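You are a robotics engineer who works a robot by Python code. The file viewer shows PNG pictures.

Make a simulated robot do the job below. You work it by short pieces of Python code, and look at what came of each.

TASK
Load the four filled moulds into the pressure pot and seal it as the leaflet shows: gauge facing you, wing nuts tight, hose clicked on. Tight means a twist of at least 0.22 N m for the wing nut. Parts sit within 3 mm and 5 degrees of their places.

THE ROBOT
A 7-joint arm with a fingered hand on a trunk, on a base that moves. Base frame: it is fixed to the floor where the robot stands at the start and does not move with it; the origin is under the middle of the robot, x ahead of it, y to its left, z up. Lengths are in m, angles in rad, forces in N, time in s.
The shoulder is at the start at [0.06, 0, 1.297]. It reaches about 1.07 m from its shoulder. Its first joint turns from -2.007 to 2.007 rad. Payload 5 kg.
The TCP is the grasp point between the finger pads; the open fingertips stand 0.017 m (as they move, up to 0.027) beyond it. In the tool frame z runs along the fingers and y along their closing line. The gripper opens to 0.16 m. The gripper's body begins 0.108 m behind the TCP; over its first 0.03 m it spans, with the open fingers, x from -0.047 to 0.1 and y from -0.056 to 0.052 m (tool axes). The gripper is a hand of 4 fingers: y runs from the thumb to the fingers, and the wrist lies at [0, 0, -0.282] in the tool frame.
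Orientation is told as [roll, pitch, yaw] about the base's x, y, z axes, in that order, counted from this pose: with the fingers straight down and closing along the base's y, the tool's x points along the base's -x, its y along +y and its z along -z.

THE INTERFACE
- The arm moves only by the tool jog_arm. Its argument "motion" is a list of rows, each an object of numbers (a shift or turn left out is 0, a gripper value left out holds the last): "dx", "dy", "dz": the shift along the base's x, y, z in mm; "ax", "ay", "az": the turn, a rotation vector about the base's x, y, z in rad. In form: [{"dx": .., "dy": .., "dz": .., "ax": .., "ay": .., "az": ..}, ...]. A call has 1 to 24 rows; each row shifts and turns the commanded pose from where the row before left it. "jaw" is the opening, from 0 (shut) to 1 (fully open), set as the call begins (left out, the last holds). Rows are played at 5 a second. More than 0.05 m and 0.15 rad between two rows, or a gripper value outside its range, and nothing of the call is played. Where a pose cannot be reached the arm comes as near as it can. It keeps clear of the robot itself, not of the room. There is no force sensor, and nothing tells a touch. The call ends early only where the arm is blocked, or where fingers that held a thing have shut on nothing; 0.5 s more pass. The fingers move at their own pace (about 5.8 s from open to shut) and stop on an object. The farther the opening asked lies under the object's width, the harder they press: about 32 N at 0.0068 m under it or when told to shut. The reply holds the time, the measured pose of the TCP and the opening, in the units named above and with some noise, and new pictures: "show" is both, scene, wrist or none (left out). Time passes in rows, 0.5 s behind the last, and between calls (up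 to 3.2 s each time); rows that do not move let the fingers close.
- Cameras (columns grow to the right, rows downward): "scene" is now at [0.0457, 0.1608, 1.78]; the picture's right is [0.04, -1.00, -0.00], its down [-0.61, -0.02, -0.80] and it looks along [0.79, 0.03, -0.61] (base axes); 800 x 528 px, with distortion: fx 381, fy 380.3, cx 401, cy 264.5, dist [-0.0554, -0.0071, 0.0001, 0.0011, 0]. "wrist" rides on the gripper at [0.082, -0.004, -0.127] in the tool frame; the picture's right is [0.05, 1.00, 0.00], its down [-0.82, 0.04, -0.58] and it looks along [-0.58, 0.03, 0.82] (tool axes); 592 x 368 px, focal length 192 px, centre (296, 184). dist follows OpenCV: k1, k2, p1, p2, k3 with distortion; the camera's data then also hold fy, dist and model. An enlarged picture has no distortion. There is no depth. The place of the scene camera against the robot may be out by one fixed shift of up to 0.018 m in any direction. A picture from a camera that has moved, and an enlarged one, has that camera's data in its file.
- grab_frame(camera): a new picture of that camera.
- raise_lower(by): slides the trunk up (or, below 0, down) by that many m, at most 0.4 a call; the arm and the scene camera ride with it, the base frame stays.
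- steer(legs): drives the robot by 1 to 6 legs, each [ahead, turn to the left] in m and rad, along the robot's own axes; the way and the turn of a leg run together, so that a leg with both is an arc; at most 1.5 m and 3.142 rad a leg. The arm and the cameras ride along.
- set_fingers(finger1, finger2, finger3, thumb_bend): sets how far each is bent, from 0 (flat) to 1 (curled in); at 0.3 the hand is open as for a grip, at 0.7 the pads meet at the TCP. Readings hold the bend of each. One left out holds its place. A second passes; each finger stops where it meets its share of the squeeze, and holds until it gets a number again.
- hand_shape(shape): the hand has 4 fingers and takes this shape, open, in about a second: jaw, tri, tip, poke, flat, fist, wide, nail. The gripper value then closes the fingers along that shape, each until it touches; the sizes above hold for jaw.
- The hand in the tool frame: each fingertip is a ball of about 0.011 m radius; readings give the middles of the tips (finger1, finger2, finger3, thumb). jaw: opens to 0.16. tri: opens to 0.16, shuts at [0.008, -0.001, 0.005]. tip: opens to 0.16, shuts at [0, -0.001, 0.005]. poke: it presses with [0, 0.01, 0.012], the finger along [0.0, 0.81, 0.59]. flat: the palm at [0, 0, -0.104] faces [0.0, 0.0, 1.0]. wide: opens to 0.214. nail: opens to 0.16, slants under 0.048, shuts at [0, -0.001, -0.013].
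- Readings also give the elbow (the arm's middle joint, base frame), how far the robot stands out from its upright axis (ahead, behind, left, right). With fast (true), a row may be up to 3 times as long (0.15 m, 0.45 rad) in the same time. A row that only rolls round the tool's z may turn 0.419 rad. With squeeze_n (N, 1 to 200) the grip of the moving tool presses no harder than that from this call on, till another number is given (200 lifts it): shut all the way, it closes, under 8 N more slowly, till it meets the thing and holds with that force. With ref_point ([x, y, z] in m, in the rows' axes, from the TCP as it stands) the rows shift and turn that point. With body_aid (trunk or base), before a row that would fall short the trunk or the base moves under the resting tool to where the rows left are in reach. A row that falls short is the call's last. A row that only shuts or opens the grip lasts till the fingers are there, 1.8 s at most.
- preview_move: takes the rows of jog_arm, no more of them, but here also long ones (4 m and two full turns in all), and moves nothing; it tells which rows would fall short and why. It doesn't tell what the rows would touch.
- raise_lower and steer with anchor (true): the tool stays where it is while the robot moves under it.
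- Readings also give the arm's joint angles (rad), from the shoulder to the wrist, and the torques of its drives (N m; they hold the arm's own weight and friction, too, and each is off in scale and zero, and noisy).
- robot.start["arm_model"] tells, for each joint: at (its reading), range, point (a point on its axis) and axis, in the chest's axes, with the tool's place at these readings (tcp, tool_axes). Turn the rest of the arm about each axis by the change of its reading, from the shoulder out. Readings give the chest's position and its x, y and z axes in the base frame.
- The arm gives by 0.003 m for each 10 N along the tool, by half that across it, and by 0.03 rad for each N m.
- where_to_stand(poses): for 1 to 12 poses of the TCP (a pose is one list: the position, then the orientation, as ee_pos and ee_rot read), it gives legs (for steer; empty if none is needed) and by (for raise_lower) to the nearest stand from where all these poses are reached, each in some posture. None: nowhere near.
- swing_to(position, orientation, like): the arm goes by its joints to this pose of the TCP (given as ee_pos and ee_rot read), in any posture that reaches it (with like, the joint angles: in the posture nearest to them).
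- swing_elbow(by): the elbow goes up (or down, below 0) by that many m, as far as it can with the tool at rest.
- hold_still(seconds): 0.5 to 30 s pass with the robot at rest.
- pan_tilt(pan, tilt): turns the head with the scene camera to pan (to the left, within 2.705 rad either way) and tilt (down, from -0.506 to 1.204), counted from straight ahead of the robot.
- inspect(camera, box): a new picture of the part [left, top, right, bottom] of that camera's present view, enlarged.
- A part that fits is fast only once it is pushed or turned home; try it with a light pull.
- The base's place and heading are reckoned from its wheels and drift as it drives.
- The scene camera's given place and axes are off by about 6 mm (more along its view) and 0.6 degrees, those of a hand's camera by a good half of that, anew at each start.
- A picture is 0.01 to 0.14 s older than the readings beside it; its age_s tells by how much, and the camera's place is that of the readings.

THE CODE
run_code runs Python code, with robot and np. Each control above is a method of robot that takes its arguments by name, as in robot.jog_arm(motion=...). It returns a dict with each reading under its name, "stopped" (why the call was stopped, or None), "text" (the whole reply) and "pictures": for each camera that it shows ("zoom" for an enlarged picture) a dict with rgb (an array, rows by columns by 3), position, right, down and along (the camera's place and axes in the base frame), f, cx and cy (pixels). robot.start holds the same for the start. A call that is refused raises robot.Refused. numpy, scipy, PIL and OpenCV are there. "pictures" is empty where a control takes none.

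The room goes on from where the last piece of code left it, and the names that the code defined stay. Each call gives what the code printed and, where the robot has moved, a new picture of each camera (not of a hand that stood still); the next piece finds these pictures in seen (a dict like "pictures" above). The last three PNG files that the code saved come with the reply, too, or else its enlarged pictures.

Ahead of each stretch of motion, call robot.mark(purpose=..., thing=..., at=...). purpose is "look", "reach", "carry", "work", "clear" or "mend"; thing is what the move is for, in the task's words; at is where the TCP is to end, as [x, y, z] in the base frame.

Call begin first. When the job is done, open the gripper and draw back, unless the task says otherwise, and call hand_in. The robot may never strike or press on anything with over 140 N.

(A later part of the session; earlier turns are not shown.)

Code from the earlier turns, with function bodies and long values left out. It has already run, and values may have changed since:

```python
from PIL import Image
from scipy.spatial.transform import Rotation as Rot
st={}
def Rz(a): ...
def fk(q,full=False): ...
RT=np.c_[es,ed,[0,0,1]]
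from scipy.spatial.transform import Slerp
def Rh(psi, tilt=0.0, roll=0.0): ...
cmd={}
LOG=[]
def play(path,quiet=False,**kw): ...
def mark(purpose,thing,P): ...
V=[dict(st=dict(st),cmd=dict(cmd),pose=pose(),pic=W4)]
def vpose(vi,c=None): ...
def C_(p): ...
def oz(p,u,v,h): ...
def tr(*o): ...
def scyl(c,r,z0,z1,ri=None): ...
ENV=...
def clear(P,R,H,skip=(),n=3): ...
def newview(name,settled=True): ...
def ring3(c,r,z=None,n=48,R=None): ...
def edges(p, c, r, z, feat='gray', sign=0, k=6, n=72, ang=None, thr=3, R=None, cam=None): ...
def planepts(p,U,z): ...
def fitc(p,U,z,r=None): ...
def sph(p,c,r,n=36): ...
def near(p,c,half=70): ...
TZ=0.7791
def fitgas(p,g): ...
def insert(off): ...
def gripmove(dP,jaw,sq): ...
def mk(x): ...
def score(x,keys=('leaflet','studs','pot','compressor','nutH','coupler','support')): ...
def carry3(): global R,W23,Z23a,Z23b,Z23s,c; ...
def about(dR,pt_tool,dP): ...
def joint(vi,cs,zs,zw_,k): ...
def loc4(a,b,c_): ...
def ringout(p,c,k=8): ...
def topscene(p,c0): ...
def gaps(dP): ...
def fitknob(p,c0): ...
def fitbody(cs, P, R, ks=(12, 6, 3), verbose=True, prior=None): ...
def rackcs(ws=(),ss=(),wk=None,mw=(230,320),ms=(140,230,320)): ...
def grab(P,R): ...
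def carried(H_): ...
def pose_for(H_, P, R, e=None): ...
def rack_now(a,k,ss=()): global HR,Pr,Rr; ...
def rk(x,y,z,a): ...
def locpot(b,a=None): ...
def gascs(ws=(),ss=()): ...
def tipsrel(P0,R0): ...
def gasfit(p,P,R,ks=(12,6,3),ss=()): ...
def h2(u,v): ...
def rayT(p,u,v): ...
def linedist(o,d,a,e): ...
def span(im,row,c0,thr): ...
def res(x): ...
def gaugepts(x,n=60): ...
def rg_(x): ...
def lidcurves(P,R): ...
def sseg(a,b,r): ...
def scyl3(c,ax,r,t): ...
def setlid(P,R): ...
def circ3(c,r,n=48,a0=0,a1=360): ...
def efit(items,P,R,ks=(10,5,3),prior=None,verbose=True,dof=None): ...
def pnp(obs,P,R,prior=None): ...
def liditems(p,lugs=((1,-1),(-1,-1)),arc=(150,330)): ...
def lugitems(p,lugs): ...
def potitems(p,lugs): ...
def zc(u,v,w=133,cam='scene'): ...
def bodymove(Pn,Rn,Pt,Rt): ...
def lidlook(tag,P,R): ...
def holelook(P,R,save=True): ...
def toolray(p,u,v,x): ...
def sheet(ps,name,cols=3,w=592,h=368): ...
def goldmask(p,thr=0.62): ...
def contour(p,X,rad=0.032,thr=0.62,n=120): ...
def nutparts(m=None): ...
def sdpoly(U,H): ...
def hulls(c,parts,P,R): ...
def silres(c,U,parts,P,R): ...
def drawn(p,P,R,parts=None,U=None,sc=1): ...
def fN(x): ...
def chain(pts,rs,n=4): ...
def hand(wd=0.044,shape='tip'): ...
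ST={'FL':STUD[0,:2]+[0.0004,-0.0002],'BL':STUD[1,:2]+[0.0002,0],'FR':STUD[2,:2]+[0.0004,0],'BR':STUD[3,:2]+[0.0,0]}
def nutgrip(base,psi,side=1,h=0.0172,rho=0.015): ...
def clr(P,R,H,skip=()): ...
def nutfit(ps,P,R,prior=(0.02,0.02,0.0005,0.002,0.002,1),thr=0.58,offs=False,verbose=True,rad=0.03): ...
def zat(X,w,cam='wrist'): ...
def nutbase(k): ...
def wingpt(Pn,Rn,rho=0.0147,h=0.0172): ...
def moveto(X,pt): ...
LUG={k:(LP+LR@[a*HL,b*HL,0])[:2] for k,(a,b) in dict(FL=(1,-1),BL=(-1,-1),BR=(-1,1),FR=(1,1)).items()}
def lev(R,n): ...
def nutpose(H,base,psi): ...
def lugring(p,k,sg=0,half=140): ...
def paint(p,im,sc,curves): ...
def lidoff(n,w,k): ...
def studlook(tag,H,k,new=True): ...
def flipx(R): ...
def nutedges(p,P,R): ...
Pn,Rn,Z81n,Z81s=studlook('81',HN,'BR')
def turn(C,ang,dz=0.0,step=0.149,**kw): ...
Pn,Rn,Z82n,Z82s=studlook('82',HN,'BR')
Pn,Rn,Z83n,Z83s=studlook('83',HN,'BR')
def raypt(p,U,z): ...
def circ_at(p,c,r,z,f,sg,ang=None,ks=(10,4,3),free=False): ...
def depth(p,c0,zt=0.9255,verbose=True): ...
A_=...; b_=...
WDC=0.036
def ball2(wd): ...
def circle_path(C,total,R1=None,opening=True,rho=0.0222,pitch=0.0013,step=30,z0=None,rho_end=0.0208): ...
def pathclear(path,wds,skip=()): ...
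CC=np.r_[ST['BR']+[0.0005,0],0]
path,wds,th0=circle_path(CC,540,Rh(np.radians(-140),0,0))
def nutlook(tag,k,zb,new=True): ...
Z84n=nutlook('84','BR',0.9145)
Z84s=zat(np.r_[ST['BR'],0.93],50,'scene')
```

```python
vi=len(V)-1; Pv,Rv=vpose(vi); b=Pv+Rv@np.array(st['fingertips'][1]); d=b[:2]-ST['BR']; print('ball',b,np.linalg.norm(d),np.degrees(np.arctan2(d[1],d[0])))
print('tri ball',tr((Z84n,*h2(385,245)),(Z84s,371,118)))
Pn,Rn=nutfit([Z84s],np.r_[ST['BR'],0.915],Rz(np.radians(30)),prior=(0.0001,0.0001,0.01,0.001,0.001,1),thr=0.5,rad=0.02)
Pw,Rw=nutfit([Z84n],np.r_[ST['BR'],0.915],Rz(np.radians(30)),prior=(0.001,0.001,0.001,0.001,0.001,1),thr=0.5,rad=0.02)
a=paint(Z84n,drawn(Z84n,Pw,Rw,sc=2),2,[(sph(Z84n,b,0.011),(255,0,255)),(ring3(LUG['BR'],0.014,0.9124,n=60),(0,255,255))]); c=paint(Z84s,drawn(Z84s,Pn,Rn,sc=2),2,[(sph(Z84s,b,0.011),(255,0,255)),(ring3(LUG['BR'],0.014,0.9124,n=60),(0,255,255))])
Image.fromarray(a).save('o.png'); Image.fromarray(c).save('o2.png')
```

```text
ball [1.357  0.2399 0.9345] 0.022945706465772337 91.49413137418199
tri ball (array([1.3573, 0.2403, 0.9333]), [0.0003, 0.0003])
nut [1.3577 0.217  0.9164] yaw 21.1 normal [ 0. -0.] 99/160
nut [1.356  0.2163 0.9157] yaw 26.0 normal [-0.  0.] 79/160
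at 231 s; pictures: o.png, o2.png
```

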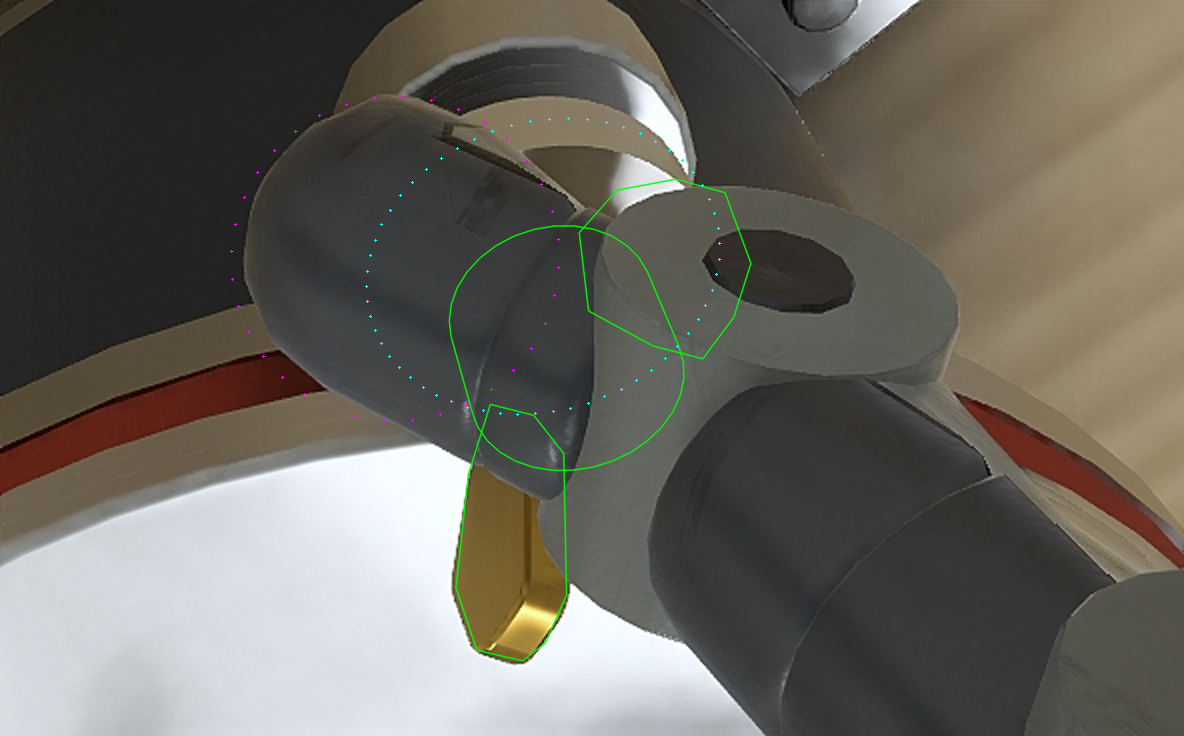

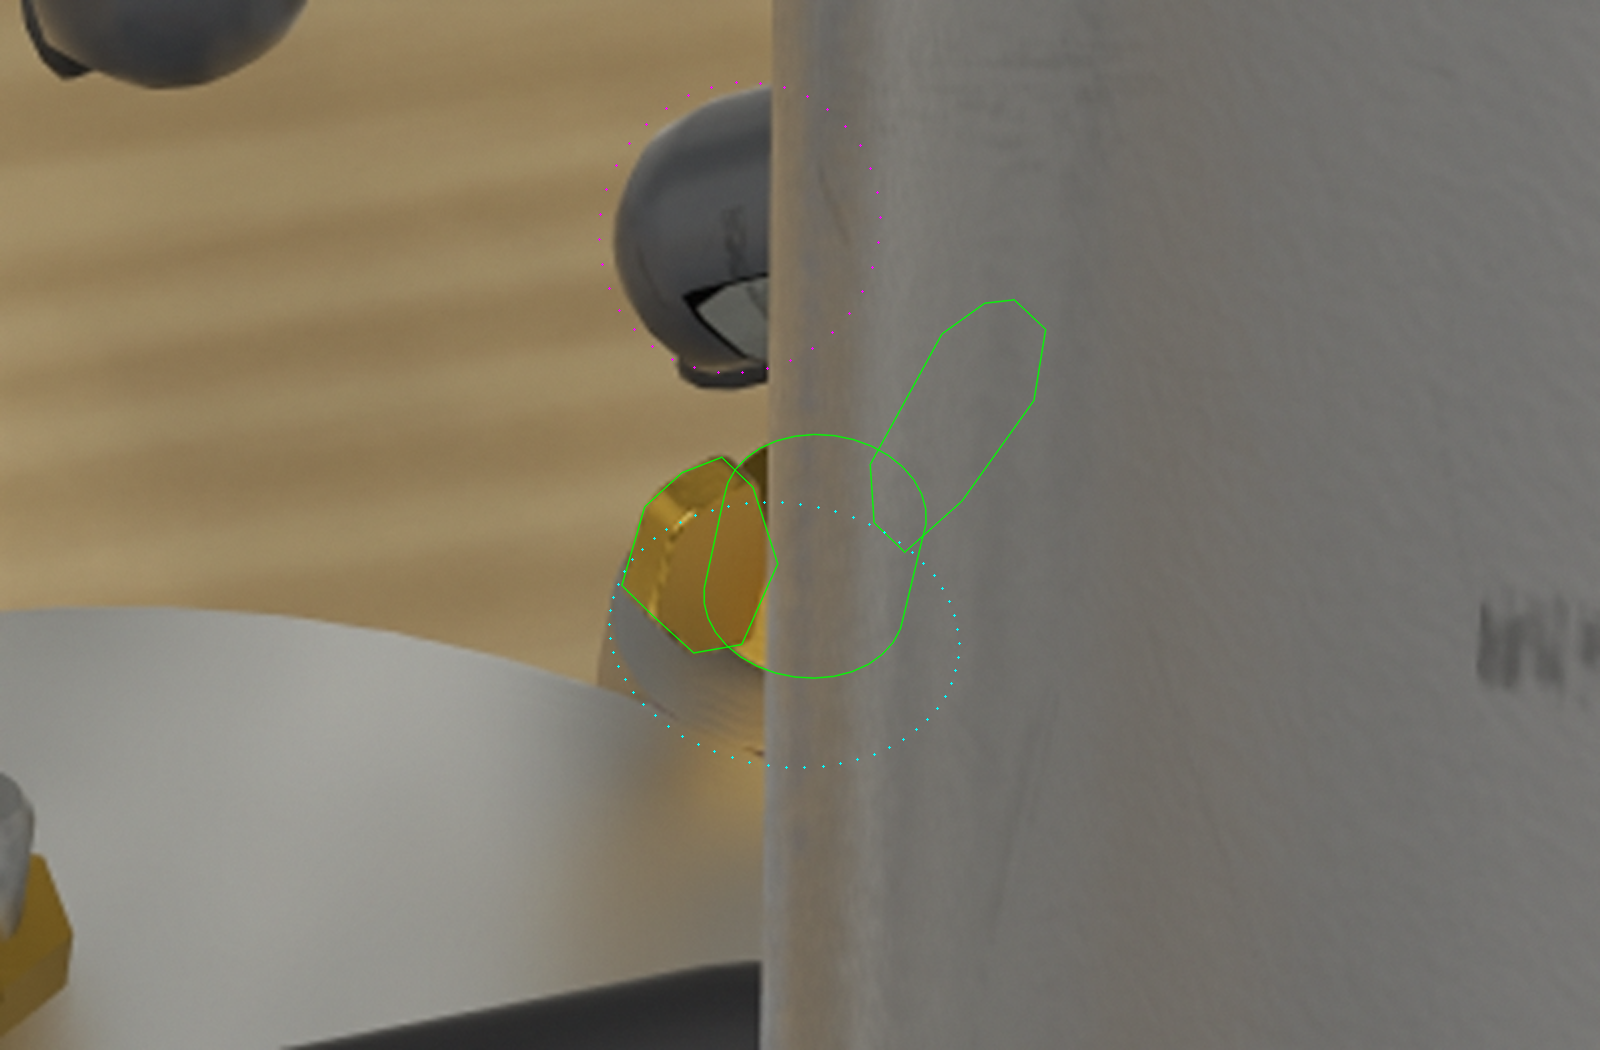

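```python
print(len(LOG), type(LOG[-1]), LOG[-1].keys() if isinstance(LOG[-1],dict) else [type(x) for x in LOG[-1]])
o=fk(np.array(st['joint angles']),True); print([np.shape(x) for x in o]); print(o[0], st['ee_pos'], st['chest position'], st['chest axes'])
```

```text
72 <class 'tuple'> [<class 'dict'>, <class 'dict'>]
[(3,), (3, 3), (7, 3), (7, 3)]
[ 0.5652 -0.1048 -0.1461] [1.6112, -0.3795, 0.9393] [1.1786, -0.7599, 1.0877] [[0.6174, 0.7866, 0.0], [-0.7866, 0.6174, -0.0003], [-0.0003, 0.0002, 1.0]]
at 231 s; pictures: none, as the robot has not moved
```

```python
print(o[2].round(3),o[3].round(3)); print(LOG[-1][0].keys(),LOG[-1][1].keys())
SS=[l[0] if 'joint torques' in l[0] else l[1] for l in LOG]
for s_ in SS: print('%.1f'%s_['clock'],np.round(s_['joint angles'],2),np.round(s_['joint torques'],2))
```

```text
[[ 0.06   0.    -0.1  ]
 [ 0.06   0.     0.   ]
 [ 0.105  0.002  0.107]
 [ 0.244 -0.002  0.342]
 [ 0.364 -0.036  0.297]
 [ 0.565 -0.104  0.136]
 [ 0.565 -0.104  0.066]] [[ 0.    -0.    -1.   ]
 [-0.051  0.999 -0.   ]
 [ 0.385  0.02   0.923]
 [ 0.23   0.966 -0.117]
 [ 0.755 -0.253 -0.605]
 [ 0.496  0.708 -0.503]
 [-0.001 -0.004 -1.   ]]
dict_keys(['P', 'R']) dict_keys(['stopped', 'clock', 'ee_pos', 'ee_rot', 'gripper_width', 'shape', 'bend', 'fingertips', 'joint angles', 'joint torques', 'elbow', "joints allow a turn about the tool's z of", 'trunk travel left (down, up)', 'robot x, y, heading', 'stands out', 'chest position', 'chest axes', 'head pan, tilt', 'cut short', 'stopped in row 5'])
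25.0 [ 0.41  0.56  0.33  2.   -0.49  0.74 -1.76] [ -1.17 -19.69   0.82  -8.9   -0.09  -0.08   0.1 ]
29.1 [-0.53  1.25  0.31  0.96 -0.69  1.05 -1.41] [ -1.42 -31.75   1.16 -11.14   0.02  -0.29   0.18]
30.1 [-0.54  1.33  0.31  0.89 -0.69  1.03 -1.41] [ -1.38 -32.52   1.29 -12.26  -0.07  -0.26   0.16]
37.4 [ 0.34  1.02  0.33  1.51 -0.61  0.7  -2.  ] [ -1.47 -28.18   2.46  -9.78  -0.17  -0.18   0.17]
39.0 [ 0.33  1.07  0.32  1.49 -0.61  0.67 -1.98] [ -1.05 -27.46   1.81  -8.46  -0.05   0.11   0.15]
43.3 [ 0.39  1.26  0.16  1.1  -0.45  0.82 -1.57] [ -2.1  -30.34  -0.03 -11.52  -0.16  -0.24   0.1 ]
44.4 [ 0.39  1.36  0.15  1.01 -0.45  0.8  -1.58] [ -1.37 -31.06  -0.43 -10.48  -0.09  -0.12   0.11]
50.7 [ 0.17  1.17  0.08  1.39 -0.35  0.56 -1.11] [ -0.81 -29.55  -1.22  -9.8   -0.19  -0.21   0.11]
51.8 [ 0.17  1.18  0.07  1.39 -0.35  0.55 -1.1 ] [ -2.22 -29.06  -0.95  -9.58  -0.11  -0.28   0.08]
52.6 [ 0.17  1.2   0.07  1.38 -0.35  0.55 -1.1 ] [ -2.31 -26.11  -0.47  -8.39  -0.05   0.05   0.14]
58.0 [ 0.52  1.36  0.1   0.91 -0.41  0.78 -1.48] [ -2.22 -32.02  -1.07 -12.05  -0.15  -0.47   0.18]
59.1 [ 0.52  1.45  0.1   0.79 -0.42  0.8  -1.5 ] [ -1.66 -32.23  -1.3  -11.25  -0.15  -0.42   0.17]
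66.6 [ 0.61  1.17  0.49  1.61 -0.72  0.49 -2.39] [ -2.16 -26.09   4.61  -7.08   0.05  -0.36   0.21]
68.1 [ 0.6   1.2   0.48  1.59 -0.73  0.48 -2.39] [ -1.97 -25.53   4.01  -6.59  -0.04  -0.25   0.15]
74.3 [ 0.05  0.85  0.25  2.04 -0.08  0.46 -0.86] [ -1.91 -21.25   0.82  -5.84  -0.07   0.29   0.05]
76.1 [ 0.02  1.03  0.22  1.96 -0.07  0.34 -0.82] [ -2.65 -23.01   0.51  -4.51   0.07   0.22   0.27]
77.0 [ 0.02  1.03  0.22  1.96 -0.07  0.34 -0.82] [ -2.   -22.68   1.39  -5.19  -0.08   0.42   0.05]
83.7 [ 0.23  1.21  0.19  1.32 -0.32  0.97 -1.35] [ -2.09 -28.47   0.5   -9.05   0.07   0.31   0.13]
85.0 [ 0.24  1.19  0.19  1.36 -0.3   0.9  -1.33] [ -2.01 -27.61   0.12  -8.88   0.     0.4    0.03]
86.2 [ 0.24  1.21  0.19  1.36 -0.3   0.89 -1.33] [ -1.74 -28.68   0.21  -8.39   0.04   0.31   0.13]
92.2 [ 0.59  1.18  0.35  1.4  -0.73  0.78 -2.53] [ -1.72 -27.54   2.3   -8.96  -0.18   0.01   0.12]
93.4 [ 0.58  1.24  0.34  1.35 -0.74  0.75 -2.52] [ -2.02 -28.41   2.21  -8.24  -0.19   0.     0.18]
101.0 [ 0.27  1.26  0.39  1.26 -0.76  0.87 -2.44] [ -1.54 -30.13   3.06  -9.34  -0.13   0.03   0.15]
102.4 [ 0.27  1.28  0.39  1.25 -0.77  0.86 -2.44] [ -1.56 -28.75   3.16  -9.15  -0.08   0.01   0.24]
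106.4 [ 0.27  1.03  0.28  1.47 -0.59  0.81 -1.83] [ -2.37 -27.38   1.08 -10.06  -0.26  -0.05   0.19]
109.1 [ 0.2   1.16  0.16  1.47 -0.39  0.74 -1.29] [ -1.77 -27.66   0.2   -7.86  -0.01   0.16   0.2 ]
111.0 [ 0.21  1.16  0.16  1.48 -0.39  0.74 -1.29] [ -1.77 -26.87  -0.13  -8.07  -0.07   0.17   0.2 ]
113.7 [ 0.21  1.09  0.16  1.4  -0.44  0.79 -1.36] [ -1.43 -28.82  -0.39 -10.06  -0.09  -0.14   0.22]
114.3 [ 0.21  1.08  0.16  1.41 -0.44  0.78 -1.35] [ -1.77 -27.65  -0.5   -9.84  -0.12  -0.12   0.13]
118.5 [ 0.21  1.05  0.16  1.43 -0.44  0.78 -1.35] [ -1.85 -29.78  -0.37 -11.07  -0.23   0.16   0.18]
120.1 [ 0.26  1.04  0.2   1.43 -0.41  0.82 -1.39] [ -2.01 -29.38   0.57 -11.85  -0.14   0.15   0.16]
121.4 [ 0.26  1.07  0.2   1.44 -0.39  0.75 -1.35] [ -1.39 -29.9    0.33 -10.21  -0.07   0.02   0.02]
124.3 [ 0.19  0.98  0.12  1.67 -0.37  0.31 -1.15] [ -2.01 -26.83  -1.14  -8.51  -0.2   -0.27   0.13]
129.5 [ 0.2   0.95  0.12  1.69 -0.37  0.33 -1.16] [ -2.09 -28.54  -0.7  -10.2   -0.13  -0.53   0.12]
137.4 [ 0.38 -0.14  0.2   2.31 -0.15  0.87 -1.51] [ -1.31  -8.44  -2.57 -13.96   0.02  -0.45   0.15]
140.5 [ 0.36  0.11  0.22  2.43 -0.2   0.45 -1.24] [ -1.77 -12.02  -1.95 -10.93  -0.33  -0.6    0.21]
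141.8 [ 0.34  0.13  0.21  2.44 -0.22  0.43 -1.19] [-1.64 -9.53 -2.14 -9.04 -0.06 -0.34  0.12]
146.6 [ 0.3   0.71  0.31  1.51 -0.56  1.13 -2.06] [ -1.92 -24.66   0.66 -12.35  -0.31   0.07   0.15]
149.4 [ 0.29  0.81  0.3   1.53 -0.55  0.99 -1.98] [ -1.55 -25.78   1.18 -10.86  -0.03  -0.04   0.14]
150.6 [ 0.29  0.85  0.29  1.52 -0.55  0.95 -1.96] [ -1.77 -26.8    0.36 -10.66  -0.13   0.07   0.15]
154.6 [ 0.31  0.85  0.31  1.52 -0.53  0.96 -2.  ] [ -1.85 -25.83   1.63 -10.93  -0.08   0.21   0.1 ]
158.0 [ 0.31  0.84  0.31  1.51 -0.54  0.99 -2.  ] [ -0.4  -23.41  -0.14  -9.72  -0.13   0.07   0.08]
160.4 [ 0.4   0.82  0.25  1.42 -0.52  1.09 -2.  ] [ -1.78 -26.83   0.61 -11.54  -0.14  -0.03   0.13]
166.3 [ 0.4   0.87  0.24  1.41 -0.52  1.05 -1.99] [ -2.21 -26.43   0.29 -12.08  -0.09   0.12   0.14]
167.6 [ 0.4   0.92  0.24  1.42 -0.51  0.99 -1.96] [ -0.66 -26.44  -0.27  -9.2   -0.13   0.13   0.21]
171.3 [ 0.4   0.89  0.24  1.42 -0.52  1.02 -1.98] [ -2.63 -27.64   0.39 -11.18  -0.34   0.     0.24]
172.6 [ 0.4   0.85  0.24  1.42 -0.52  1.05 -1.99] [ -1.81 -26.8    0.84 -11.71  -0.04   0.16   0.02]
175.8 [ 0.69  0.22  0.33  2.15 -0.25  0.95 -2.24] [ -1.6  -13.63  -1.03 -11.48   0.13   0.12   0.09]
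177.0 [ 0.69  0.25  0.33  2.16 -0.24  0.9  -2.22] [ -2.14 -14.45  -1.1  -11.29  -0.02   0.09   0.2 ]
178.4 [ 0.68  0.26  0.33  2.17 -0.24  0.88 -2.2 ] [ -1.05 -13.39  -1.36 -10.49   0.02   0.26   0.1 ]
179.1 [ 0.68  0.26  0.33  2.17 -0.24  0.88 -2.2 ] [ -1.81 -14.43  -0.73 -10.65  -0.01   0.27   0.14]
182.3 [ 0.71  0.15  0.31  2.06 -0.36  1.1  -2.37] [ -2.21 -13.1   -1.5  -11.37  -0.18   0.11   0.12]
186.2 [ 0.42  0.34  0.09  2.17 -1.05  0.68 -1.5 ] [ -1.67 -16.91  -2.39  -9.96  -0.77   0.2    0.02]
187.7 [ 0.41  0.52 -0.    2.12 -1.18  0.53 -1.32] [ -2.69 -19.37  -3.2   -8.64  -0.57   0.19   0.13]
194.8 [ 0.15  0.39  0.08  1.82 -0.64  1.78 -0.64] [ -1.01 -20.95  -2.4  -12.74  -0.24   1.49   0.08]
195.1 [ 0.15  0.39  0.08  1.82 -0.64  1.78 -0.64] [ -2.15 -20.62  -1.77 -12.18  -0.26   1.52   0.08]
196.7 [ 0.15  0.45  0.08  1.81 -0.64  1.76 -0.64] [ -1.55 -21.73  -1.53 -11.25  -0.42   1.55   0.19]
197.6 [ 0.15  0.44  0.08  1.82 -0.64  1.76 -0.64] [ -1.9  -22.59  -1.83 -11.71  -0.34   1.57   0.15]
199.0 [ 0.15  0.46  0.08  1.82 -0.63  1.74 -0.63] [ -1.47 -21.81  -2.01 -11.21  -0.26   1.5    0.16]
200.6 [ 0.15  0.48  0.08  1.84 -0.61  1.69 -0.6 ] [ -1.91 -20.54  -1.22 -10.39  -0.18   0.99   0.18]
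204.2 [ 0.35  0.3   0.12  1.73 -0.61  1.43 -1.39] [ -2.5  -17.08  -1.48 -12.5   -0.32   0.04   0.09]
208.6 [ 0.66  0.95  0.3   1.2  -0.57  1.29 -2.76] [ -1.44 -28.53   0.63 -11.12  -0.02   0.24   0.24]
210.0 [ 0.67  0.99  0.3   1.22 -0.57  1.23 -2.74] [ -1.66 -25.88   0.82  -9.41   0.2    0.24   0.13]
213.0 [ 0.67  0.96  0.3   1.21 -0.57  1.28 -2.76] [ -1.84 -28.32   1.13 -12.25  -0.06   0.35   0.02]
216.0 [ 0.62  0.34  0.3   1.91 -0.17  1.08 -1.97] [ -1.92 -17.86  -0.3  -11.94   0.18   0.26   0.1 ]
217.2 [ 0.55  0.33  0.28  1.92 -0.26  1.06 -1.86] [ -0.78 -17.05  -0.74 -11.88   0.11   0.19   0.02]
218.5 [ 0.55  0.34  0.28  1.92 -0.26  1.04 -1.85] [ -2.04 -17.01  -0.83 -11.16   0.19   0.04   0.17]
219.6 [ 0.55  0.34  0.28  1.93 -0.25  1.03 -1.85] [ -1.93 -17.2   -0.81 -11.85  -0.01  -0.15   0.22]
220.4 [ 0.55  0.34  0.28  1.93 -0.25  1.03 -1.85] [ -2.15 -16.25  -1.61 -10.99  -0.1    0.     0.19]
223.1 [ 0.21  0.24 -0.06  2.07 -0.24  0.85 -0.  ] [ -2.94 -13.92  -1.36 -11.12   0.2   -0.27   0.18]
226.3 [-0.14  0.34 -0.39  1.94 -0.24  1.11  1.92] [ -2.05 -15.52  -2.88 -11.05   0.06   0.13   0.18]
231.2 [-0.05  0.4  -0.31  1.85 -0.15  1.08  1.79] [ -0.58 -16.11  -4.77  -9.6   -0.64   0.     0.15]
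at 231 s; pictures: none, as the robot has not moved
```

```python
def feats(q):
    p,R,PT_,AX_=fk(np.array(q),True); pts=[PT_[2],PT_[3],PT_[4],PT_[5],p,p+0.1*R[:,0],p+0.1*R[:,1]]; first=[0,0,1,2,4,4,5]
    return [np.r_[1,[AX_[i]@np.cross(x-PT_[i],[0,0,9.81]) for x in pts[first[i]:]]] for i in range(7)]
bad=lambda t:(118<t<142) or (194<t<201) or t>219 or round(t,1) in (52.6,158.0,167.6,210.0,187.7)
D_=[s_ for s_ in SS if not bad(s_['clock'])]; GW=[]; SG=[]
for i in range(7):
    A_=np.array([feats(s_['joint angles'])[i] for s_ in D_]); b_=np.array([s_['joint torques'][i] for s_ in D_])
    lam=np.r_[1e-4,np.full(A_.shape[1]-3,0.1),1.5,1.5]
    w_=np.linalg.lstsq(np.vstack([A_,np.diag(lam)]),np.r_[b_,np.zeros(A_.shape[1])],rcond=None)[0]; GW.append(w_); SG.append(np.std(A_@w_-b_)); print(i,w_.round(2),SG[-1].round(2))
SG=np.array(SG)
def wrench(s_=None,pt=(0,0,0),tz=False):
    """force of the hand ON the world at tool point pt, in table axes"""
    s_=st if s_ is None else s_; q=np.array(s_['joint angles']); r_=np.array(s_['joint torques'])-[f@w for f,w in zip(feats(q),GW)]
    p,R,PT_,AX_=fk(q,True); x=p+R@np.array(pt,float); J=np.cross(AX_,x-PT_)
    if tz: J=np.c_[J,AX_[:,2]]
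    F=np.linalg.lstsq(J/SG[:,None],r_/SG,rcond=None)[0]
    M=RT.T@np.array(s_['chest axes']).T
    return np.r_[M@F[:3],F[3:]],r_
print(np.round(RT.T@np.array(st['chest axes']).T@fk(np.array(st['joint angles']),True)[1]-cmd['R'],3))
for s_ in SS[-19:]: F,r_=wrench(s_); print('%.1f'%s_['clock'],F.round(1),r_.round(2))
```

```text
0 [-1.79 -0.   -0.   -0.    0.    0.02  0.   -0.  ] 0.42
1 [ 2.09  0.1   1.85  2.5   0.86  1.22 -0.11  0.02] 0.43
2 [-2.16  1.06  2.33  2.19  0.34  0.05 -0.03] 0.28
3 [-1.34  1.35  2.09  0.64 -0.11  0.03] 0.4
4 [-0.15  0.66  0.06  0.05] 0.08
5 [ 0.01  0.8  -0.01  0.08] 0.09
6 [0.14 0.01 0.02] 0.06
[[ 0.002 -0.002  0.004]
 [-0.002 -0.002 -0.001]
 [ 0.002  0.003  0.   ]]
187.7 [ 0.6  0.1 -0.7] [-0.9   0.19 -0.78  0.25 -0.02 -0.04  0.  ]
194.8 [0.2 0.5 8.1] [ 0.78 -3.52 -0.66 -1.65 -0.04  0.67 -0.05]
195.1 [-0.1  0.1  7.3] [-0.36 -3.19 -0.03 -1.09 -0.06  0.7  -0.05]
196.7 [ 0.5 -0.1  7. ] [ 0.24 -3.37  0.14 -0.53 -0.23  0.66  0.06]
197.6 [0.3 0.8 8.5] [-0.11 -4.33 -0.15 -1.01 -0.14  0.68  0.02]
199.0 [0.2 0.3 6.7] [ 0.32 -3.42 -0.34 -0.63 -0.06  0.6   0.03]
200.6 [-0.1  0.9  2.5] [-0.12 -1.87  0.42 -0.05  0.01  0.08  0.05]
204.2 [-0.2  0.2 -0.9] [-0.71  0.57  0.18  0.19  0.05 -0.01 -0.04]
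208.6 [ 0.1 -0.4 -0.3] [ 0.35 -0.13 -0.48  0.74  0.02 -0.    0.1 ]
210.0 [-0.9 -0.  -4.5] [ 0.13  2.77 -0.35  2.16  0.24  0.01 -0.01]
213.0 [-0.1 -0.3  0.3] [-0.05  0.14 -0.01 -0.47 -0.02  0.11 -0.12]
216.0 [-0.  -0.3  1.3] [-0.13 -0.7   0.35 -0.23 -0.03  0.07 -0.04]
217.2 [-0.1 -0.5  0.6] [ 1.01  0.    0.09 -0.1   0.04  0.12 -0.12]
218.5 [-0.4  0.3 -0.9] [-0.25  0.2  -0.03  0.51  0.12 -0.03  0.03]
219.6 [ 0.4  0.8 -0.5] [-0.14  0.07 -0.03 -0.24 -0.08 -0.22  0.08]
220.4 [ 0.6 -0.1 -2.3] [-0.36  1.04 -0.84  0.61 -0.17 -0.07  0.05]
223.1 [-1.6  1.4 -3. ] [-1.15  1.52  1.01  0.28  0.36  0.02  0.04]
226.3 [-1.5  1.  -2.2] [-0.26  0.85  1.2   0.15  0.42  0.    0.04]
231.2 [ 1.7 -1.2 -4.3] [ 1.21  2.25 -0.84  1.95 -0.42 -0.03  0.01]
at 231 s; pictures: none, as the robot has not moved
```

```python
path,wds,th0=circle_path(CC,200,opening=False); print(th0)
play(path); print(wrench()[0])
Z85n=nutlook('85','BR',0.9145); print(st['fingertips'],st['bend'])
Image.fromarray(Z85n['rgb']).resize((1184,736),Image.BICUBIC).save('o.png')
```

```text
75.13383272309476
t 233.3 stop None | cmd [1.3281 0.2216 0.9394] fk-cmd [-1.4  0.  -1.1] ee-cmd [-0.2  0.3 -0.6] rot err [-0.    -0.004  0.001] w 0.0355
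   q [-0.084, 0.312, -0.314, 1.979, -0.152, 1.014, 1.834] tau [-2.16, -17.23, -2.12, -12.41, 0.29, -0.16, 0.0] chest z 1.0871 elbow [ 1.22  -0.085  1.442]
[-1.8022  2.1636  1.1122]
cam-derived minus cmd [-1.5 -0.7 -1.6] [ 0.0028 -0.0027  0.0029] readings minus cmd [-0.8  0.2 -0.9] [-0.0004 -0.0043  0.0012]
[[0.0308, 0.1233, -0.014], [0.0004, 0.0297, 0.0072], [-0.0295, 0.124, -0.0145], [-0.0004, -0.0292, 0.0039]] [0.02, 0.6, 0.02, 0.62]
at 234 s; pictures: scene, wrist, o.png
```

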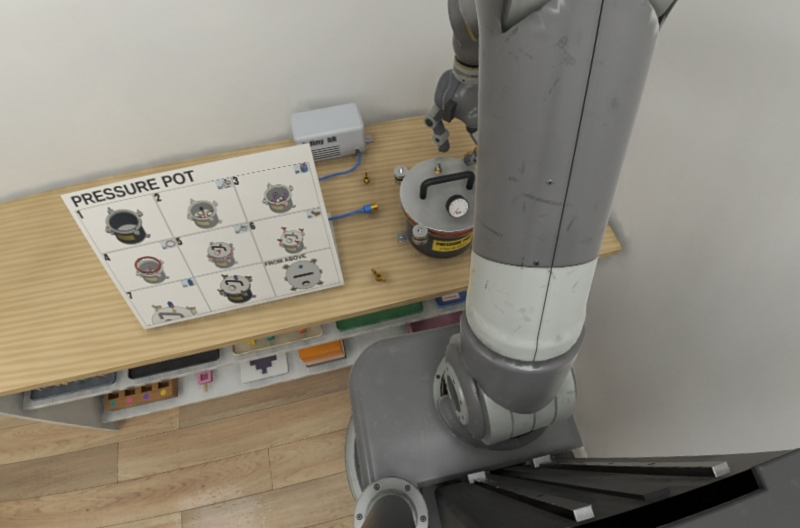

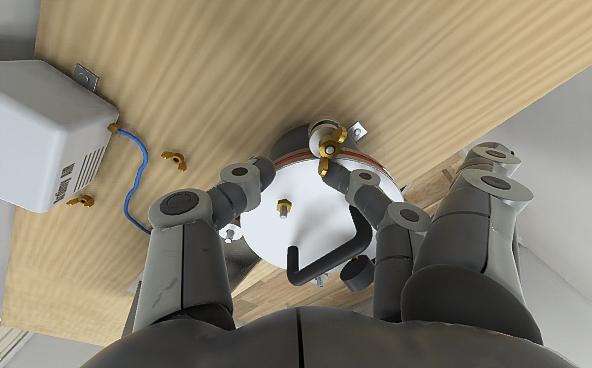

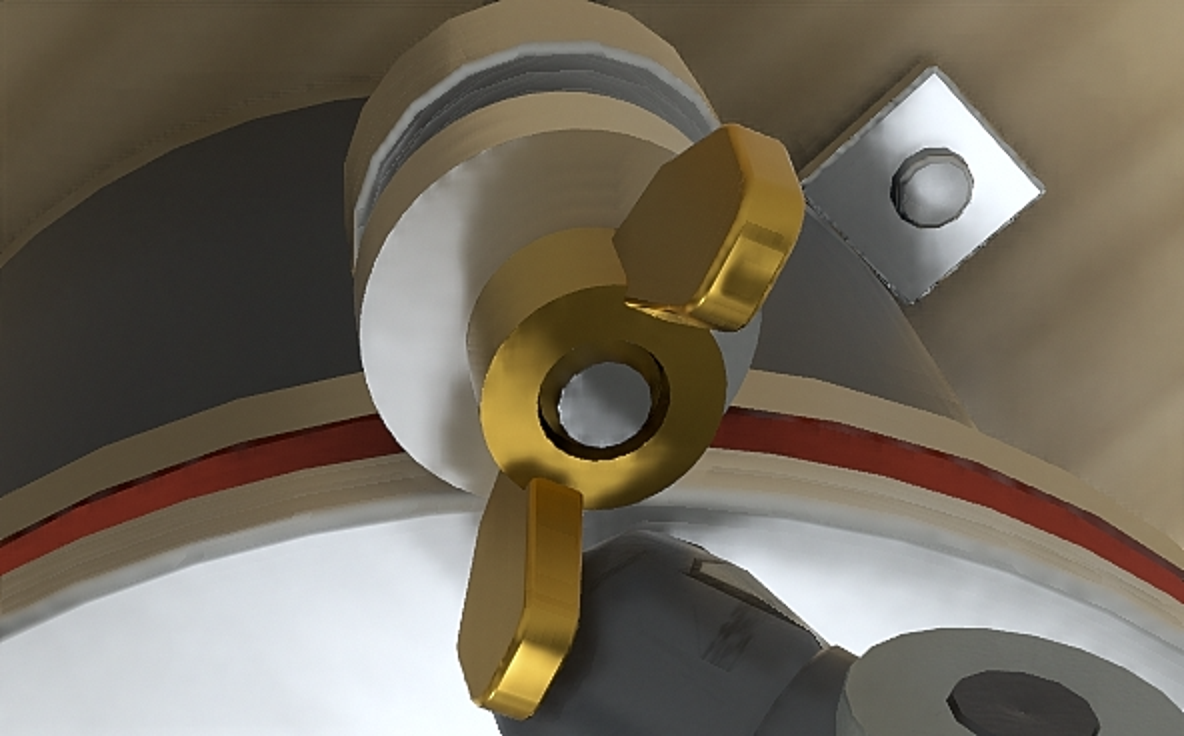

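```python
def depth(p,c0,zt=0.9255,verbose=True):
    s,q1=circ_at(p,c0,0.0032,zt,'blue',-1,free=True,ks=(20,10,4,3))
    h,q2=circ_at(p,s,0.0044,zt,'gray',1,ks=(6,4,3)); g,q3=circ_at(p,h,0.0082,zt,'gray',0,ks=(3,2,2),free=True)
    o=C_(p)['position']; d=s[:2]-o[:2]; t=np.linalg.norm(d)/(o[2]-zt); e=d/np.linalg.norm(d)
    if verbose: print('stud',s.round(4),q1,'hole',q2,'hub',g[2].round(4),q3,'hub top over stud top %.2f / %.2f mm'%((h[:2]-s[:2])@e/t*1e3,(g[:2]-s[:2])@e/t*1e3))
    return s,(h[:2]-s[:2])@e/t
for p in (Z81n,Z82n,Z83n): depth(p,oz(p,*h2(595,438),0.9255-TZ))
s,dh=depth(Z85n,oz(Z85n,*h2(604,404),0.9255-TZ))
Pw,Rw=nutfit([Z85n],np.r_[s[:2],0.9255+dh-0.0102],Rz(np.radians(17)),prior=(0.0001,0.0001,0.0001,0.001,0.001,1),thr=0.5)
Pv,Rv=vpose(len(V)-1); b=Pv+Rv@np.array(st['fingertips'][1]); d=b[:2]-s[:2]; print('ball',b[2]-Pw[2],np.linalg.norm(d),np.degrees(np.arctan2(d[1],d[0])))
Image.fromarray(paint(Z85n,drawn(Z85n,Pw,Rw,sc=2),2,[(sph(Z85n,b,0.011),(255,0,255)),(ring3(LUG['BR']+s[:2]-ST['BR'],0.014,0.9127,n=60),(0,255,255))])).save('o.png')
```

```text
stud [1.3569 0.218  0.0032] 90/90 hole 90/90 hub 0.0082 73/73 hub top over stud top 2.11 / 1.92 mm
stud [1.3591 0.2156 0.0032] 90/90 hole 90/90 hub 0.0082 64/64 hub top over stud top 1.99 / 1.94 mm
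stud [1.3557 0.2148 0.0032] 90/90 hole 90/90 hub 0.0082 72/72 hub top over stud top 1.36 / 1.23 mm
stud [1.3564 0.2145 0.0031] 90/90 hole 79/79 hub 0.0081 75/75 hub top over stud top -0.88 / -0.70 mm
nut [1.3565 0.2145 0.9144] yaw 22.5 normal [ 0. -0.] 51/160
ball 0.016704138722532402 0.018359477326538375 -122.64683181465693
at 234 s; pictures: o.png
```

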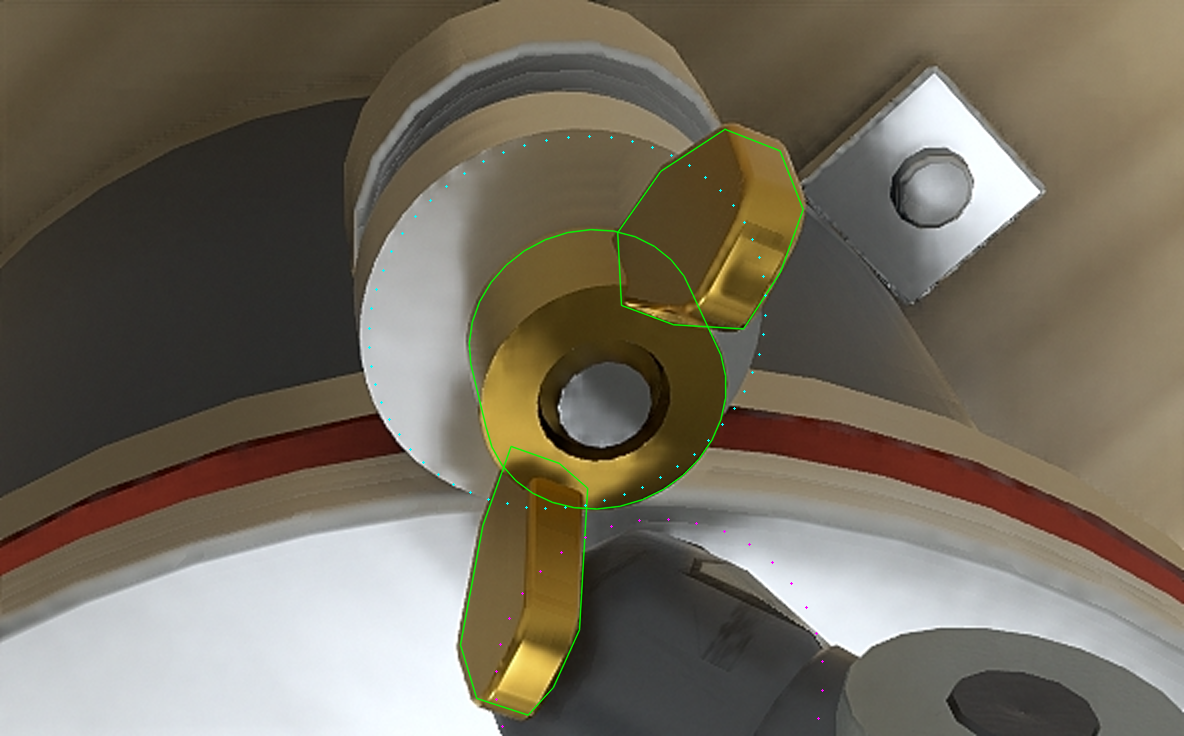

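```python
def nutstate(tag,k,yaw0,new=True):
    n=nutlook(tag,k,0,new); 
    s,dh=depth(n,ST[k]+OFFW); 
    best=None
    Pw,Rw=nutfit([n],np.r_[s[:2],0.9255+dh-0.0102],Rz(np.radians(yaw0)),prior=(0.0001,0.0001,0.0001,0.001,0.001,1),thr=0.5)
    Pv,Rv=vpose(len(V)-1); b=Pv+Rv@np.array(st['fingertips'][1]); d=b[:2]-s[:2]; F=wrench(pt=st['fingertips'][1])[0]
    print('ball h %.4f rho %.4f ang %.0f'%(b[2]-Pw[2],np.linalg.norm(d),np.degrees(np.arctan2(d[1],d[0]))),'F',F.round(1),'f2',st['fingertips'][1],'stud off',((s[:2]-ST[k])*1e3).round(1))
    Image.fromarray(paint(n,drawn(n,Pw,Rw,sc=2),2,[(sph(n,b,0.011),(255,0,255))])).save('o.png')
    return n,s,dh,Pw,Rw,b,F
OFFW=np.array([-0.0012,-0.0022])
path,wds,th0=circle_path(CC,335,opening=False); print(th0)
play(path)
N86=nutstate('86','BR',45)
```

```text
-124.8661672769055
t 236.6 stop None | cmd [1.3364 0.2182 0.9382] fk-cmd [-0.7 -0.1 -1.8] ee-cmd [-0.6 -0.5 -1. ] rot err [ 0.    -0.004  0.003] w 0.0361
   q [-0.072, 0.312, -0.323, 1.986, -0.145, 1.005, 1.812] tau [-1.79, -15.93, -2.33, -12.2, 0.27, 0.07, 0.03] chest z 1.0871 elbow [ 1.224 -0.089  1.445]
cam-derived minus cmd [-1.  -2.5 -2.7] [ 0.0001 -0.0035  0.0019] readings minus cmd [-0.7 -0.3 -1.4] [ 0.0003 -0.0045  0.0026]
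stud [1.3554 0.2139 0.0032] 90/90 hole 90/90 hub 0.0081 80/80 hub top over stud top -2.07 / -1.97 mm
nut [1.3554 0.2138 0.9133] yaw 52.6 normal [-0.  0.] 53/160
ball h 0.0156 rho 0.0207 ang -88 F [-1.7  1.4 -0.2] f2 [0.0001, 0.0315, 0.0076] stud off [-2.2 -3.1]
at 237 s; pictures: scene, wrist, o.png
```

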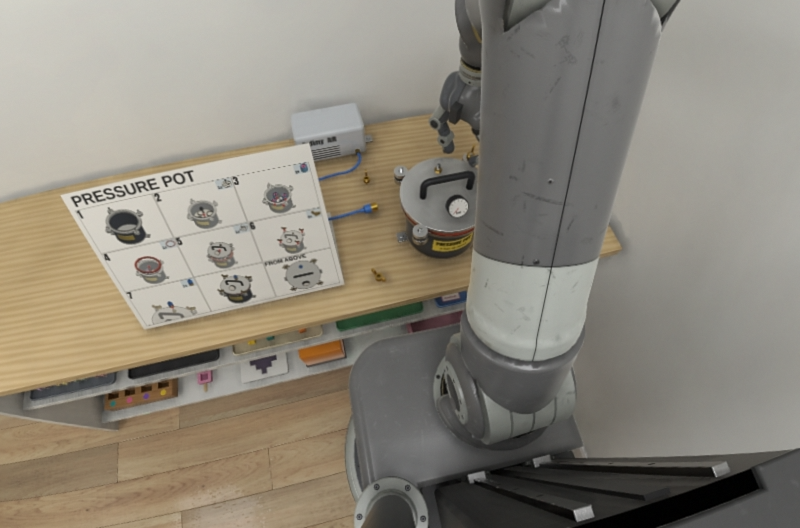

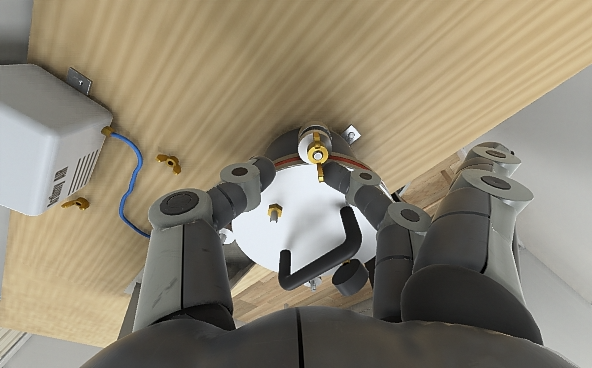

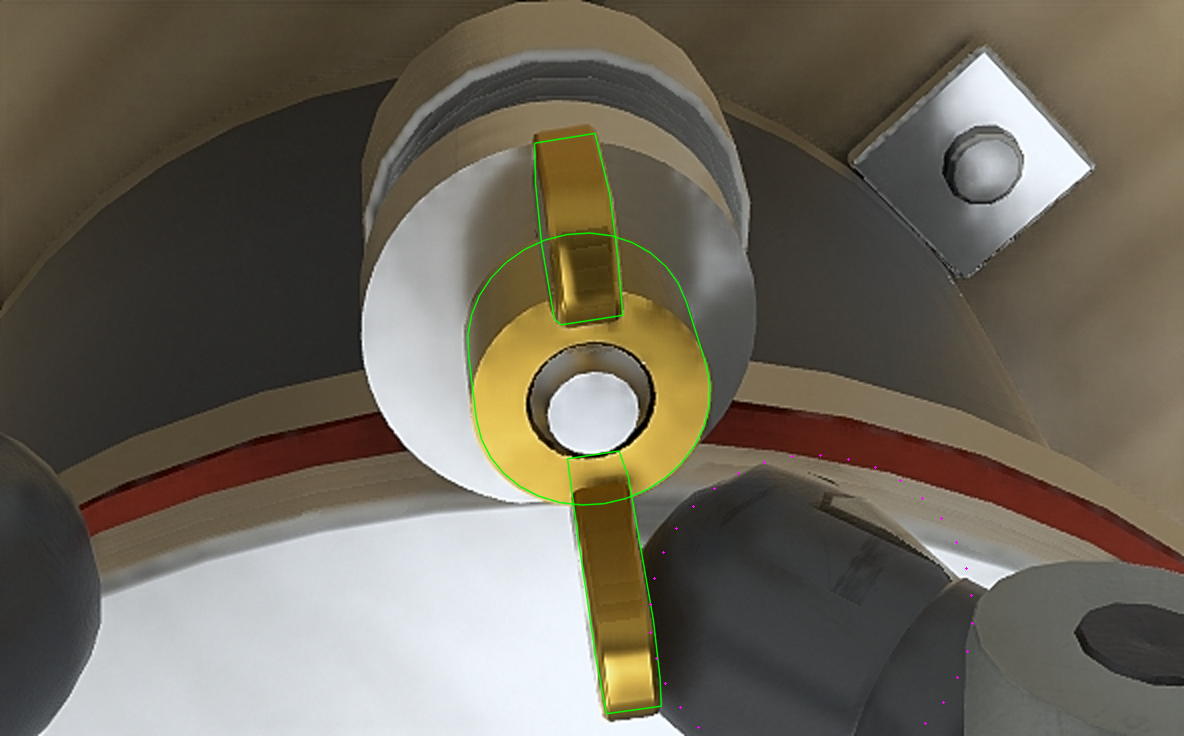

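```python
def arc(deg,rho=0.0205,**kw):
    path,wds,th0=circle_path(CC,deg,opening=False,rho=rho,rho_end=rho,step=20,pitch=0,**kw); play(path,quiet=True)
arc(55)
N87=nutstate('87','BR',0)
```

```text
cam-derived minus cmd [-1.6 -3.2 -2.9] [ 0.0004 -0.0028  0.0024] readings minus cmd [-2.1 -0.4 -2.3] [-0.0005 -0.003   0.0012]
stud [1.3569 0.2147 0.0031] 89/90 hole 89/89 hub 0.008 80/80 hub top over stud top -2.27 / -2.09 mm
nut [1.3569 0.2147 0.913 ] yaw -7.8 normal [ 0. -0.] 52/160
ball h 0.0172 rho 0.0218 ang -160 F [ 0.1  2.5 -1.1] f2 [-0.0008, 0.0273, 0.0055] stud off [-0.7 -2.3]
at 238 s; pictures: scene, wrist, o.png
```

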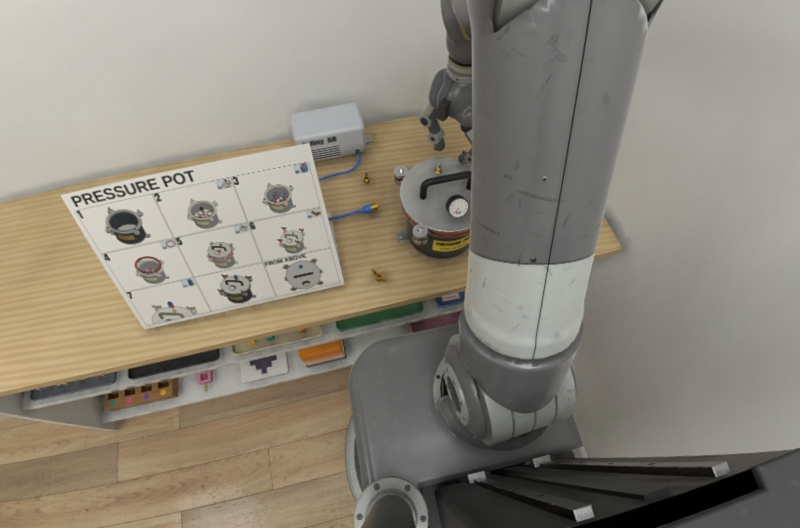

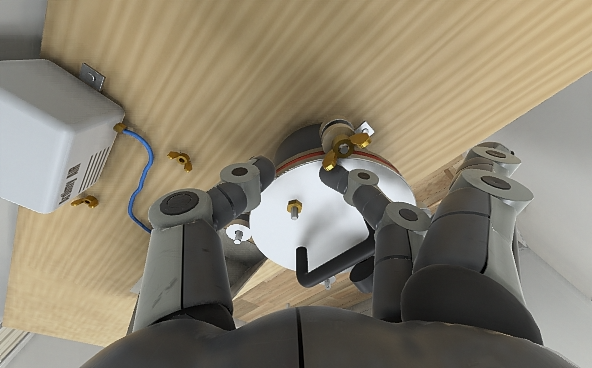

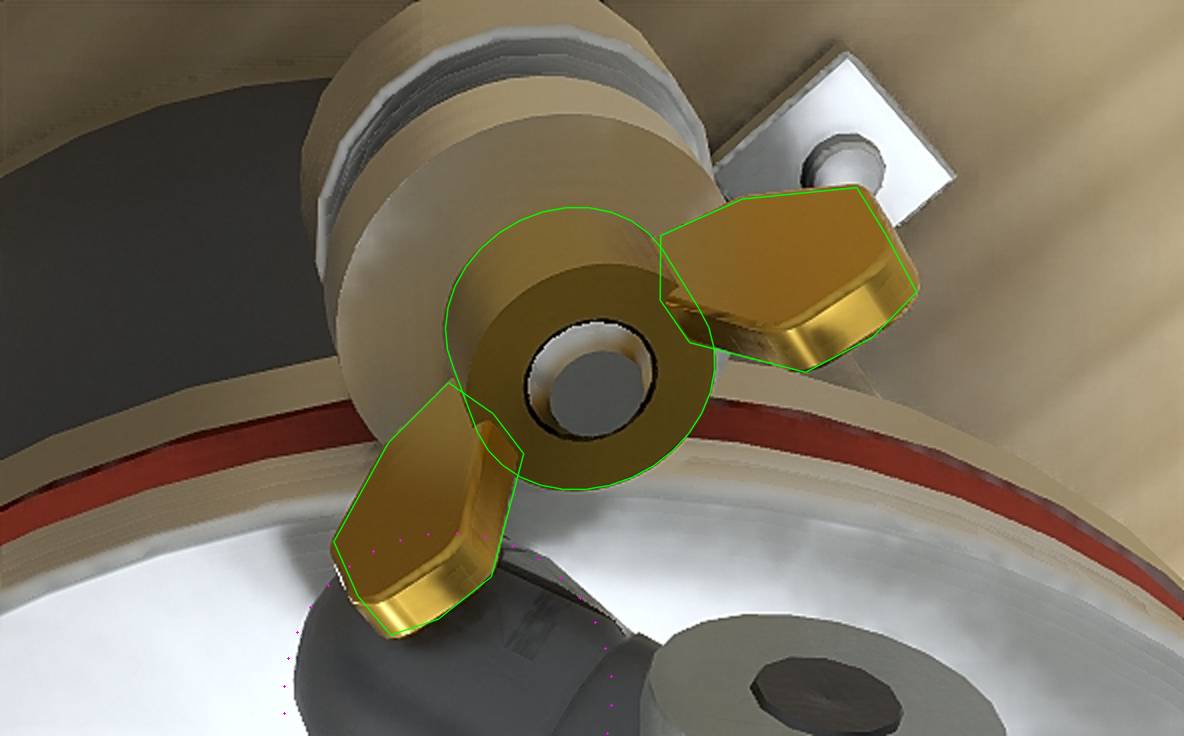

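```python
def tang():
    b=cmd['P']+cmd['R']@np.array(st['fingertips'][1]); d=b[:2]-CC[:2]; F=wrench(pt=st['fingertips'][1])[0]
    a=np.degrees(np.arctan2(d[1],d[0])); w=np.radians(a-35); Ft=F[:2]@[np.sin(w),-np.cos(w)]
    print('t %.1f cmd ball ang %.0f rho %.4f'%(st['clock'],a,np.linalg.norm(d)),'F',F.round(1),'Ft %.1f'%Ft,st['fingertips'][1]); return Ft
for i in range(3):
    arc(13,rho=0.0185)
    if tang()>6: break
N88=nutstate('88','BR',-8-13*(i+1)-5)
```

```text
t 239.1 cmd ball ang -167 rho 0.0188 F [1.2 1.7 2.8] Ft 2.0 [-0.0004, 0.0284, 0.0057]
t 239.5 cmd ball ang -178 rho 0.0182 F [0.2 1.9 0.7] Ft 1.7 [-0.0004, 0.0292, 0.0069]
t 240.1 cmd ball ang 169 rho 0.0180 F [1.3 2.4 0.1] Ft 2.6 [-0.0004, 0.0292, 0.0069]
cam-derived minus cmd [-1.9 -3.2 -0.8] [ 0.001  -0.0038 -0.0004] readings minus cmd [-2.2 -1.4 -0.8] [ 0.0001 -0.0028 -0.0011]
stud [1.3562 0.2136 0.0031] 90/90 hole 39/39 hub 0.0082 47/47 hub top over stud top 1.80 / 1.19 mm
nut [1.3562 0.2137 0.9171] yaw -36.3 normal [0. 0.] 20/160
ball h 0.0134 rho 0.0185 ang 165 F [1.3 2.4 0.1] f2 [-0.0004, 0.0292, 0.0069] stud off [-1.4 -3.4]
at 240 s; pictures: scene, wrist, o.png
```

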